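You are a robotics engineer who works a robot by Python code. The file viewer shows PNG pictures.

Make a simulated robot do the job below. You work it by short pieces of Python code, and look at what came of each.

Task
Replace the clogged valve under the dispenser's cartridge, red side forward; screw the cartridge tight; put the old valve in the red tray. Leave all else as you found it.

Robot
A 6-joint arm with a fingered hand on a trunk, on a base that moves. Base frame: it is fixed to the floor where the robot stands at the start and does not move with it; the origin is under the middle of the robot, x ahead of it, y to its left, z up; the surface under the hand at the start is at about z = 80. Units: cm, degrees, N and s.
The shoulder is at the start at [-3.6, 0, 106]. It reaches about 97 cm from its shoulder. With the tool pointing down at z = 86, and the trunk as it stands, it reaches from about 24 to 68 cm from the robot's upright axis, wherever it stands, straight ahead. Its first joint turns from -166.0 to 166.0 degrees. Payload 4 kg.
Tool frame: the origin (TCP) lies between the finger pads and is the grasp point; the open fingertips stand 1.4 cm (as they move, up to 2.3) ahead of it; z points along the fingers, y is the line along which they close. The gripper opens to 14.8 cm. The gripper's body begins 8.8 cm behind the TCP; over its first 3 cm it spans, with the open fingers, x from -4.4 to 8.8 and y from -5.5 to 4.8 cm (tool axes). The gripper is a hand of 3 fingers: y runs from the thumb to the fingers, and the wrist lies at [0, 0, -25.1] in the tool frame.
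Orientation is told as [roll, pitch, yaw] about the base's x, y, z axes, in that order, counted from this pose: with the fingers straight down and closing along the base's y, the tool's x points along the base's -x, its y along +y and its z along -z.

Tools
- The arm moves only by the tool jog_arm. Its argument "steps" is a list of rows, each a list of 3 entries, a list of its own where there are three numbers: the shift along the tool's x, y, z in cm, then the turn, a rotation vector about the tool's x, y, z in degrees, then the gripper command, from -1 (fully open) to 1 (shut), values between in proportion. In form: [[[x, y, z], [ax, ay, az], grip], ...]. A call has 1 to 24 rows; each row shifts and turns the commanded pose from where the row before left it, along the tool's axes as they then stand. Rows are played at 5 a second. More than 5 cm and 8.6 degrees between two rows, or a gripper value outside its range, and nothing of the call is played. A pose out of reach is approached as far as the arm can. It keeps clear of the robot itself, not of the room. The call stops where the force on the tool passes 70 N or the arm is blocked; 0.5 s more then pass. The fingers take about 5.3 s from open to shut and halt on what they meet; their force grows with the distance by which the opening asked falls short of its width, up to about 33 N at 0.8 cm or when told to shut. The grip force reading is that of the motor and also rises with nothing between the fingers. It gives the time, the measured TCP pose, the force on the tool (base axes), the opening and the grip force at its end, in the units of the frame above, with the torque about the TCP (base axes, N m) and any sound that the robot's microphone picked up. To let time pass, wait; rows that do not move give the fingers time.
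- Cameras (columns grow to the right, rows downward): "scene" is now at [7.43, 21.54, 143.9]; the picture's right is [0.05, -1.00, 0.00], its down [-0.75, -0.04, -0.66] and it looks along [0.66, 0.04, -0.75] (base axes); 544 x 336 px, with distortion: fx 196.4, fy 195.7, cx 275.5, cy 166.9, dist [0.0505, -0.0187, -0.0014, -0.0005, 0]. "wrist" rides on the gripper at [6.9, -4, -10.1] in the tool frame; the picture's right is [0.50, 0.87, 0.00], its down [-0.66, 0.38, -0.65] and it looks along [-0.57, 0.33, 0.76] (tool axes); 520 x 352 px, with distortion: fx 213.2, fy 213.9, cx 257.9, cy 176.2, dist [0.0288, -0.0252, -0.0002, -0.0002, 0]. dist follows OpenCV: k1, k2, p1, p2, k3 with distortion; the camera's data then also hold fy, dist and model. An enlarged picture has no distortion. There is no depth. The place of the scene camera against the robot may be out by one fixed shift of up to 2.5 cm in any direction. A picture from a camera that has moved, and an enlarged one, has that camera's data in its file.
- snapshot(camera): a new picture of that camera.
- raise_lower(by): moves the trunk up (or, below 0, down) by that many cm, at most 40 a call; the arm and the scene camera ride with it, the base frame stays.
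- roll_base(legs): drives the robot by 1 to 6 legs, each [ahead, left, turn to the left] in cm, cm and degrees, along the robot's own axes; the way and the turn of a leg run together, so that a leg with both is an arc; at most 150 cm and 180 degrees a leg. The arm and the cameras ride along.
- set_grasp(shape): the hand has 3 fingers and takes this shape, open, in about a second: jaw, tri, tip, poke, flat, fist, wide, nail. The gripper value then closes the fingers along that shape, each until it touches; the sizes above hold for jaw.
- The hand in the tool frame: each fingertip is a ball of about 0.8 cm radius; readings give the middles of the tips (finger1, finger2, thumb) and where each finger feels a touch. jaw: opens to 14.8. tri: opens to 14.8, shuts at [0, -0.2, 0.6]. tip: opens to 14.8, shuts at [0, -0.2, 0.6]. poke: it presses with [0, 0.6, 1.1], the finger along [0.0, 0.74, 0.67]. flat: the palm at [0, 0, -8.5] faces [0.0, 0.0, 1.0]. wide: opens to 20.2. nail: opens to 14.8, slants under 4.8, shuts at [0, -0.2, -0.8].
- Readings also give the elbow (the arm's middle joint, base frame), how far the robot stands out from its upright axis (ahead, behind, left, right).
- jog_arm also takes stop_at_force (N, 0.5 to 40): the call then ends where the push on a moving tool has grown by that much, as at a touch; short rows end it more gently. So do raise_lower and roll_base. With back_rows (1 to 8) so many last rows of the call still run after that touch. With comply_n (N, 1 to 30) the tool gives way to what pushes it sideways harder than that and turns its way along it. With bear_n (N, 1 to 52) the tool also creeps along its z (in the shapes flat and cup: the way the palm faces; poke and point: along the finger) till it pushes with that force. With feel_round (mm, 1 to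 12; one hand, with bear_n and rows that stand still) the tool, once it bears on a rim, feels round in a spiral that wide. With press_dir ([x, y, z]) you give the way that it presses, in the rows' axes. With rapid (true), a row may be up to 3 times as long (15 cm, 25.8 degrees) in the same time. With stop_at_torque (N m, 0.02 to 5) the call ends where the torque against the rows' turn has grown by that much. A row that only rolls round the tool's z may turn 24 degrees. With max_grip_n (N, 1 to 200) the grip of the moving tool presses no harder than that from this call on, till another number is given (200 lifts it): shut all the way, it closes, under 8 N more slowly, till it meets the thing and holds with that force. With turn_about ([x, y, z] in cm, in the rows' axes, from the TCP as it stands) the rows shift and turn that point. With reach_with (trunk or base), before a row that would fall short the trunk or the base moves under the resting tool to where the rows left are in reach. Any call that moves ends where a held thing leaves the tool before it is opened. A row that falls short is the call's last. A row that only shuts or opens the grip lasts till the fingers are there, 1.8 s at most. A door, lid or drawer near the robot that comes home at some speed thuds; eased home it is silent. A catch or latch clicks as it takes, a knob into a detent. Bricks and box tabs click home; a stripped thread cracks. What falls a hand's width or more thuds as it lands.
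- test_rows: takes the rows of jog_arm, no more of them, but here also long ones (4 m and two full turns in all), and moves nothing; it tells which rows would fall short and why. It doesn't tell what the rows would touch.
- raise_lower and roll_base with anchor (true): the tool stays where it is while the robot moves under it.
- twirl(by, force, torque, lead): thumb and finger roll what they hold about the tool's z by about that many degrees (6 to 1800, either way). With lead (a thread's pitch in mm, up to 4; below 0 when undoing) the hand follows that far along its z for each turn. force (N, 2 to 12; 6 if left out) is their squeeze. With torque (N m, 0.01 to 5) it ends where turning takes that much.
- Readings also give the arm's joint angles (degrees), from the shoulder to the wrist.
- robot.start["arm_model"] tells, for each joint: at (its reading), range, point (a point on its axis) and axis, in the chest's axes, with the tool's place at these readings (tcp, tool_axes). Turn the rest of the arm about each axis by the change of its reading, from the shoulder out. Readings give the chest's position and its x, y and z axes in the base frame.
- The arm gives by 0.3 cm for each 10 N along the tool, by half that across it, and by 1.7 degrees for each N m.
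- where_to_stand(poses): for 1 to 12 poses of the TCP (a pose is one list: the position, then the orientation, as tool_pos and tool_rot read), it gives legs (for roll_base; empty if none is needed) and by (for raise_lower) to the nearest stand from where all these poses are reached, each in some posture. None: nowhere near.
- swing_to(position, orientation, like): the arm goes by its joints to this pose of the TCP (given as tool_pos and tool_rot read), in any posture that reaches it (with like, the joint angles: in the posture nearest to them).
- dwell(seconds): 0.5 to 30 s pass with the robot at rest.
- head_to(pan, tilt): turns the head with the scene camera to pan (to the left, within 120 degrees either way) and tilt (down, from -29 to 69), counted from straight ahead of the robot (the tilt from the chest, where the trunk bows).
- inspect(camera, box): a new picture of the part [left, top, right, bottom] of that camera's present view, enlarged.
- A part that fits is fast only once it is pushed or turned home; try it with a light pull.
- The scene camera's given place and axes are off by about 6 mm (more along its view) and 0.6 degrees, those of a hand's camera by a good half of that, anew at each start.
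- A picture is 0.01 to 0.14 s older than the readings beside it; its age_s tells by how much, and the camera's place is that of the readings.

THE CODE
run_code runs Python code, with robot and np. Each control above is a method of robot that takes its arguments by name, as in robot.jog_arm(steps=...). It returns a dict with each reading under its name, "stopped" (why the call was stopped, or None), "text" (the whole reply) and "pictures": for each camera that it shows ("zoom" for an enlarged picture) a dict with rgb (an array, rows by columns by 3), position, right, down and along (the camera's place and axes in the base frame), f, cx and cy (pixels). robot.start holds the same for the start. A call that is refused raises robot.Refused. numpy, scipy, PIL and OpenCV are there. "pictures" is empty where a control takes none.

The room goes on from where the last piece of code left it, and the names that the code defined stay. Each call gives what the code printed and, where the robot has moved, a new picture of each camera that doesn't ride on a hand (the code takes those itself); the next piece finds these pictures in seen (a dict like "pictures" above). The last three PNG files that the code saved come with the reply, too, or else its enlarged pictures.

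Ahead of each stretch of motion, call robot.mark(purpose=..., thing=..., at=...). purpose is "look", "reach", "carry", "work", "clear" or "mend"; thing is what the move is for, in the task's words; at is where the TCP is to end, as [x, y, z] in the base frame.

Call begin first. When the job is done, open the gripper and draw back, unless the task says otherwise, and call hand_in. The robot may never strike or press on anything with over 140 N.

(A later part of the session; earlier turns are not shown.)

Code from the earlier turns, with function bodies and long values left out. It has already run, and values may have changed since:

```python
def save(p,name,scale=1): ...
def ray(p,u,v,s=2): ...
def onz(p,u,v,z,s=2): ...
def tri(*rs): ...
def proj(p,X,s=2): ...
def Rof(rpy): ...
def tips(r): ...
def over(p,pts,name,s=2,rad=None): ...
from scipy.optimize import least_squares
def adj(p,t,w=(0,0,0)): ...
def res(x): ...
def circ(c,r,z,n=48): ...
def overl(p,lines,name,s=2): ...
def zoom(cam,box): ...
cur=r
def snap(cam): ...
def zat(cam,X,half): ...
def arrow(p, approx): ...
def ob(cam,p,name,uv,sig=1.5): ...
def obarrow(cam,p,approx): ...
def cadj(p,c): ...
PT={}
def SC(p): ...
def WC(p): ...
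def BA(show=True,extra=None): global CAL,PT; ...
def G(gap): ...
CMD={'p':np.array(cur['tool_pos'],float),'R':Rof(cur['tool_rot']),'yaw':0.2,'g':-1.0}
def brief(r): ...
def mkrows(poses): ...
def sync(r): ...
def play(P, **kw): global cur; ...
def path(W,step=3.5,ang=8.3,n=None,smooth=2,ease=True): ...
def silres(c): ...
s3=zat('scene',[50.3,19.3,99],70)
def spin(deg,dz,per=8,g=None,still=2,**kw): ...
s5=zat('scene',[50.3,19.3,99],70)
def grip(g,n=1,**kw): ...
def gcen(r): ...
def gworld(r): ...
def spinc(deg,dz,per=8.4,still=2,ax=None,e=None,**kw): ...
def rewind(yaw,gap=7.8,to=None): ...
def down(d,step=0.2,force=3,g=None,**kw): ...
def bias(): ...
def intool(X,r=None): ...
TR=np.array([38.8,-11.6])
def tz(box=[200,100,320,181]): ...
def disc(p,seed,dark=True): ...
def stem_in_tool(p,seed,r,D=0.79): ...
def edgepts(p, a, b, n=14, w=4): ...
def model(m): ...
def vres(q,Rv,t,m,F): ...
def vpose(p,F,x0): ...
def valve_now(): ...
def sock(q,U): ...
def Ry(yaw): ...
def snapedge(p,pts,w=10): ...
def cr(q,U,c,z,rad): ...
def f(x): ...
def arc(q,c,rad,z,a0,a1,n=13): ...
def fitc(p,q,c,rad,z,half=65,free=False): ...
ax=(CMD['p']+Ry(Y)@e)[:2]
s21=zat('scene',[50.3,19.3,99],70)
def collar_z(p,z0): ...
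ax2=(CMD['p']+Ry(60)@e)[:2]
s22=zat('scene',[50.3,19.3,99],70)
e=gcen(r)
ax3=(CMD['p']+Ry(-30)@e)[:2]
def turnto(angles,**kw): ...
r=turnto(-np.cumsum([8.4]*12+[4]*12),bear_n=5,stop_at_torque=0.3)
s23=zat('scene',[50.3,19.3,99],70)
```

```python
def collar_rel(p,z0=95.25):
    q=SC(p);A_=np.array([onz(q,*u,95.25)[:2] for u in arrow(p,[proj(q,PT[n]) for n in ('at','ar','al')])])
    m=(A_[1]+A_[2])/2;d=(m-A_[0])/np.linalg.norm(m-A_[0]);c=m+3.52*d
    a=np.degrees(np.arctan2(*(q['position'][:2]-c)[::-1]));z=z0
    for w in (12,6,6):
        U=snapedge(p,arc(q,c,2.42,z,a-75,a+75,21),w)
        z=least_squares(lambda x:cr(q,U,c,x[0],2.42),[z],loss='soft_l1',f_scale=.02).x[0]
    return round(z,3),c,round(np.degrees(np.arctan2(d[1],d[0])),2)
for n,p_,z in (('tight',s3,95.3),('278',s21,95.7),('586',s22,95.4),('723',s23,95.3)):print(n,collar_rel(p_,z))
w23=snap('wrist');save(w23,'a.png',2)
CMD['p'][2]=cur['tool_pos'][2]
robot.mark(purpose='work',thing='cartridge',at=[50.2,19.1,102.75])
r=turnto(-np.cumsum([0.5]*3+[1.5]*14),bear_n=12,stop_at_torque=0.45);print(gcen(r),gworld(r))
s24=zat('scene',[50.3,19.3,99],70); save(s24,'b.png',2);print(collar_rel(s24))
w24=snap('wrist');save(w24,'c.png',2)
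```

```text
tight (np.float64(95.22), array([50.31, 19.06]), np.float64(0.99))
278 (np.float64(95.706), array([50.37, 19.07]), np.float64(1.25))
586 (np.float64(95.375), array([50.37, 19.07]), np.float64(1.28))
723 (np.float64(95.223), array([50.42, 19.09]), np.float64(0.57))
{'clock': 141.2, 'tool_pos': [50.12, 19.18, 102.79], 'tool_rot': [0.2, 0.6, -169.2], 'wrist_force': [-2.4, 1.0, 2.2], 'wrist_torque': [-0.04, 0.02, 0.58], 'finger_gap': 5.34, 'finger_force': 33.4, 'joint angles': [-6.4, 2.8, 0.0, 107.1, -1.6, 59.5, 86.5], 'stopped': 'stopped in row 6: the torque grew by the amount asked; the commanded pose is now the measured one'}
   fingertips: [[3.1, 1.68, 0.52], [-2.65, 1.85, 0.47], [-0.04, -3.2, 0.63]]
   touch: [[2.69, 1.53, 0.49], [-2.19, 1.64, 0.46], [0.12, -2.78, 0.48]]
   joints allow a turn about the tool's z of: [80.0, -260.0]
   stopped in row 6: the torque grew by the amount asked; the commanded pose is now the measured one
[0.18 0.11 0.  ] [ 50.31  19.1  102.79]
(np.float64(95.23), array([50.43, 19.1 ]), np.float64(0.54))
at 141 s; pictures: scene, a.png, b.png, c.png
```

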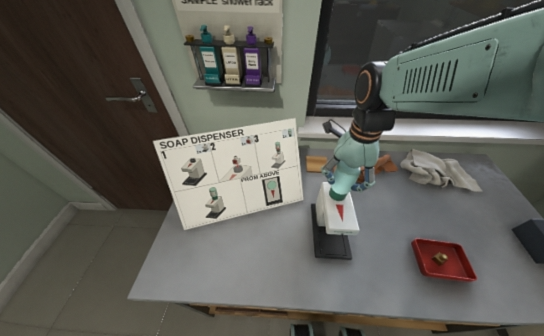

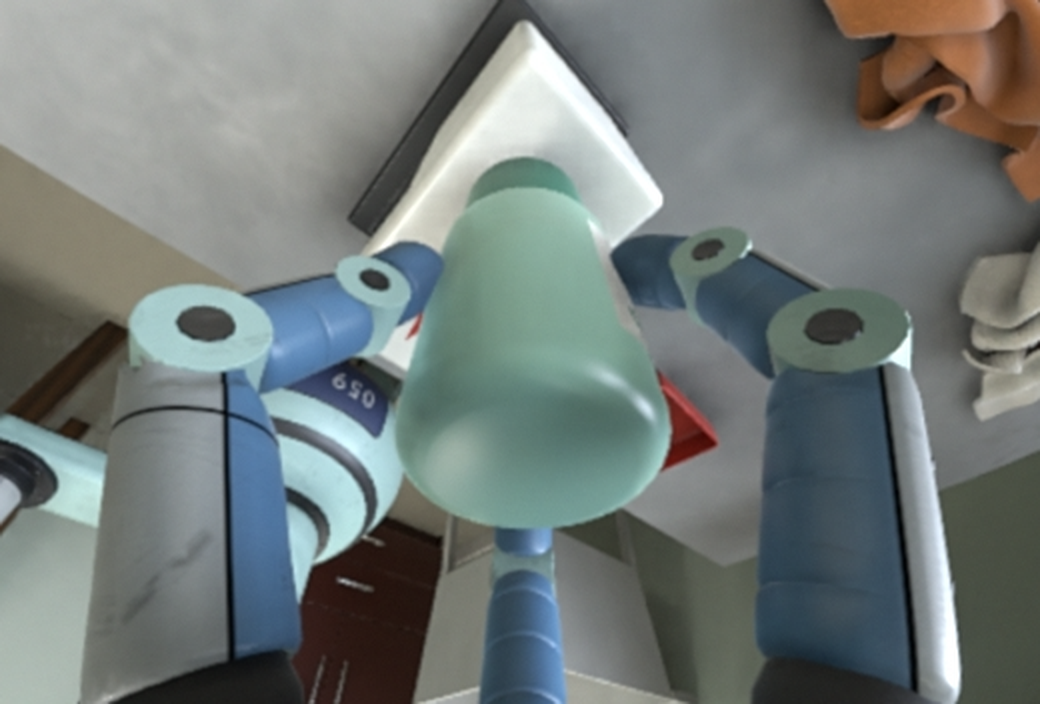

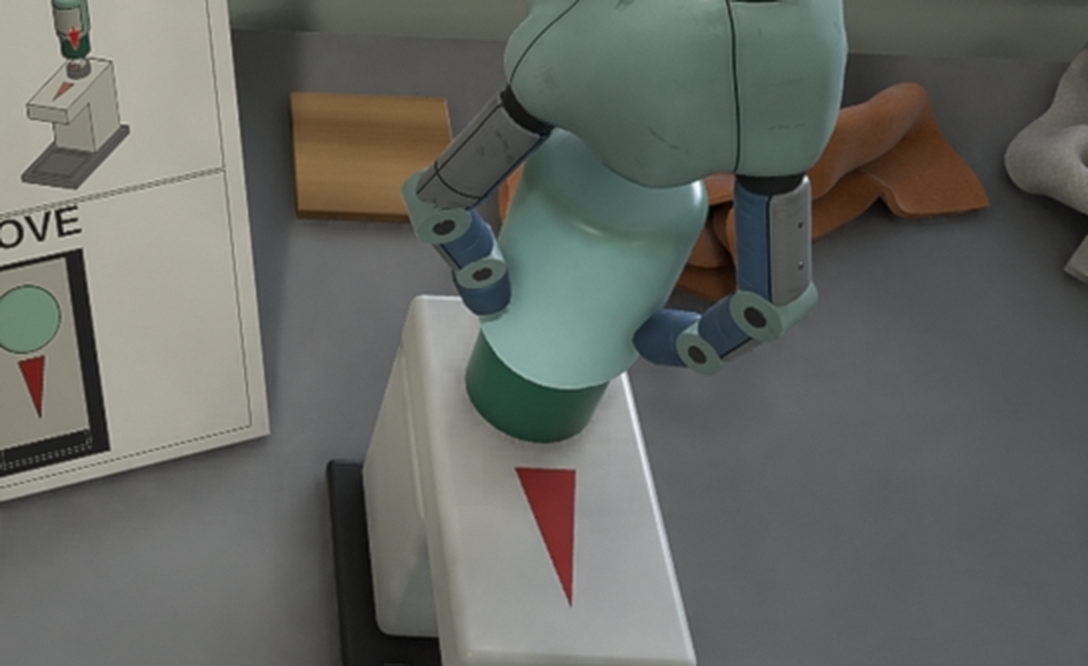

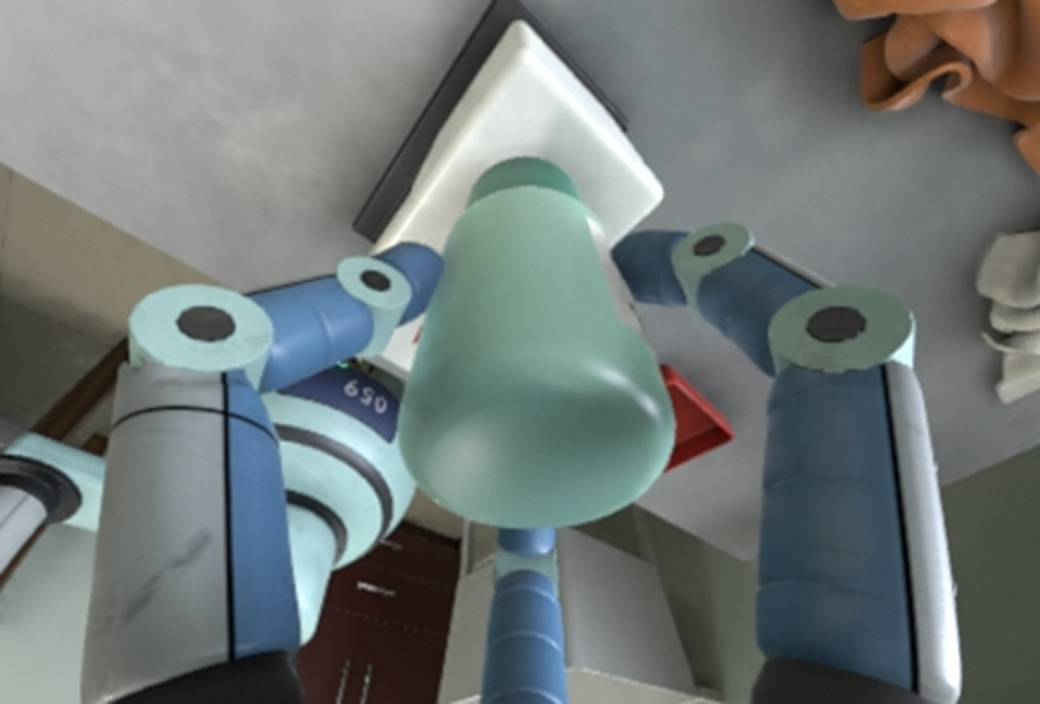

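```python
sync(cur);p=CMD['p'].copy();y=CMD['yaw']
robot.mark(purpose='clear',thing='cartridge',at=[46,5,117])
r=robot.jog_arm(steps=[[[0,0,0],[0,0,0],G(8.5)]]);cur=r;brief(r);CMD['g']=G(8.5)
if r['finger_gap']>6.6:
    r=play(path([(p[0],p[1],112,y,G(10)),(49.5,17,117,y+6,G(12)),(46,5,117,y+20,-1)],step=3))
s25=zat('scene',[50.3,19.3,99],70); save(s25,'a.png',2);print(collar_rel(s25))
save(zat('scene',[*TR,82],50),'b.png',2);save(snap('scene'),'c.png',2)
```

```text
{'clock': 142.4, 'tool_pos': [50.2, 19.2, 102.5], 'tool_rot': [0.4, 0.6, -170.3], 'wrist_force': [0.1, 0.3, -0.1], 'wrist_torque': [0.02, -0.01, 0.02], 'finger_gap': 8.46, 'finger_force': 0.0, 'joint angles': [-6.3, 2.9, 0.0, 107.1, -1.6, 59.4, 87.5], 'stopped': None}
   mean force: [-1.49, 0.05, 1.34]
   fingertips: [[4.43, 2.49, 0.59], [-4.42, 2.48, 0.6], [-0.07, -4.95, 0.48]]
   joints allow a turn about the tool's z of: [80.0, -260.0]
{'clock': 145.0, 'tool_pos': [45.71, 5.18, 116.85], 'tool_rot': [0.0, 0.0, -150.3], 'wrist_force': [0.2, 0.2, -0.5], 'wrist_torque': [-0.01, -0.02, -0.01], 'finger_gap': 14.77, 'finger_force': 0.1, 'joint angles': [16.4, -6.3, 0.0, 94.8, 2.8, 81.9, 44.0], 'stopped': None}
   fingertips: [[7.15, 4.09, 0.6], [-7.09, 4.05, 0.55], [0.02, -8.13, 0.63]]
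   joints allow a turn about the tool's z of: [120.0, -210.0]
(np.float64(95.222), array([50.43, 19.1 ]), np.float64(0.5))
at 145 s; pictures: scene, a.png, b.png, c.png
```

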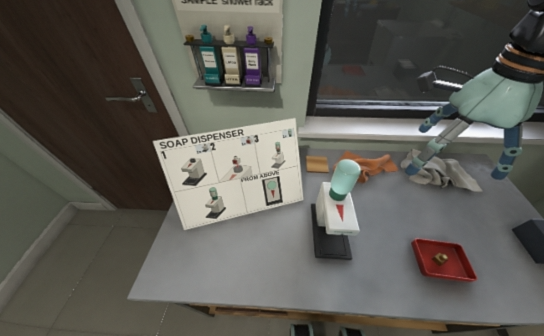

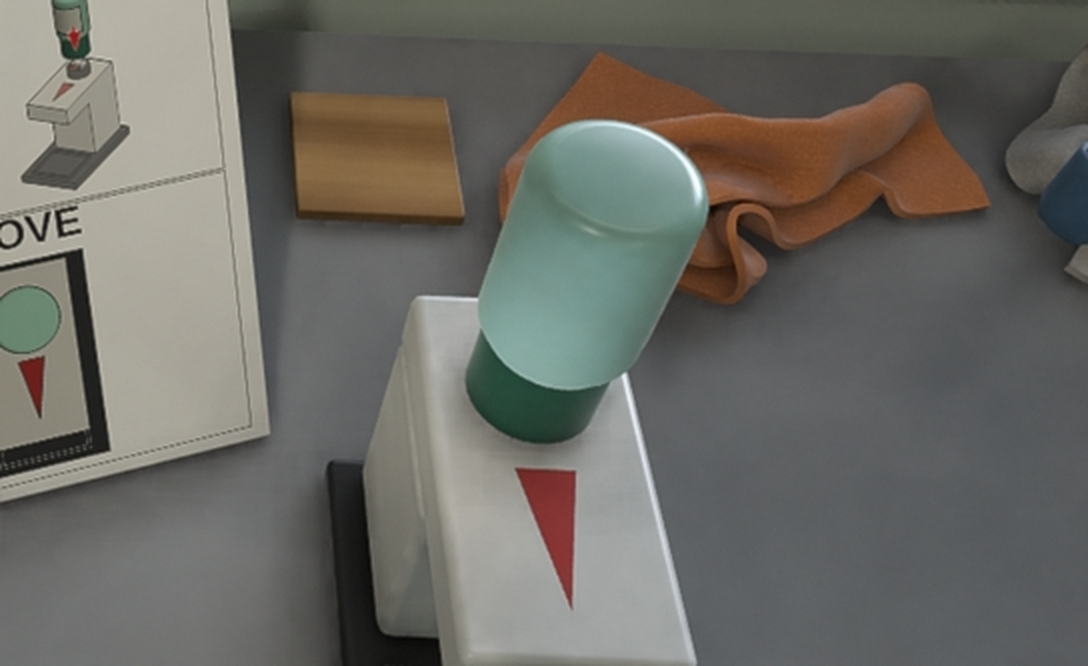

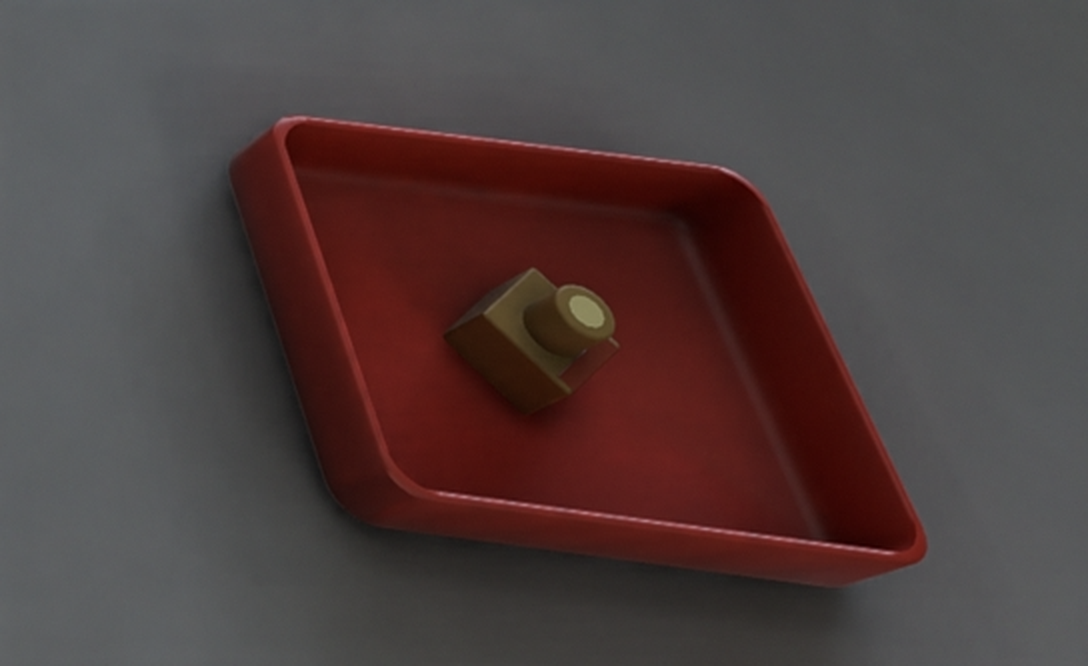

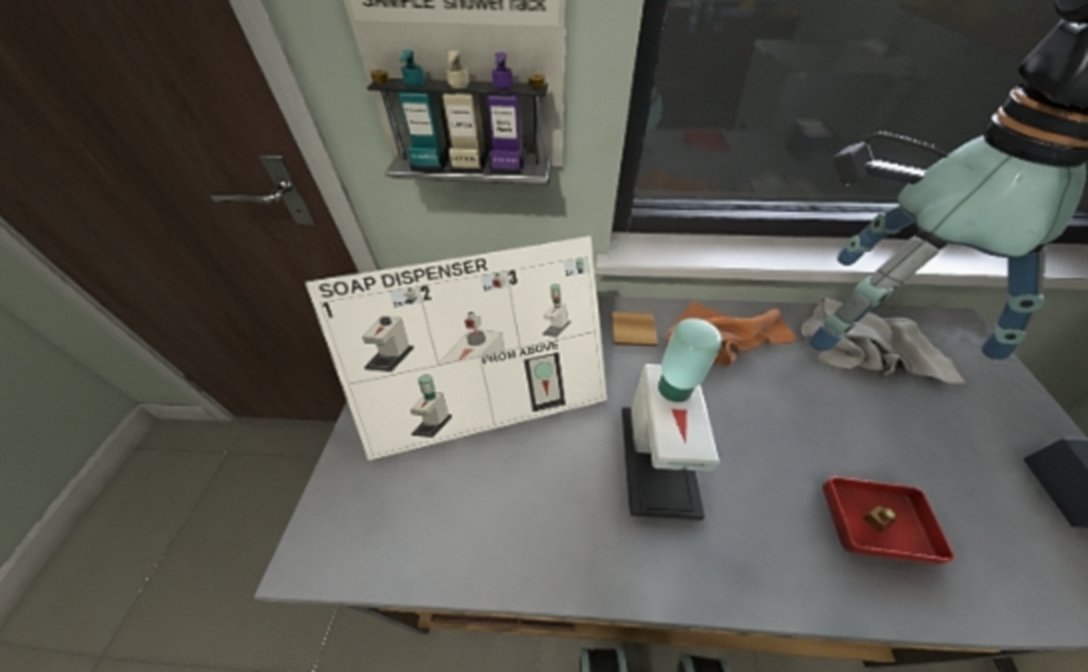

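Request:
hand_in()

```text
Handed in.
```

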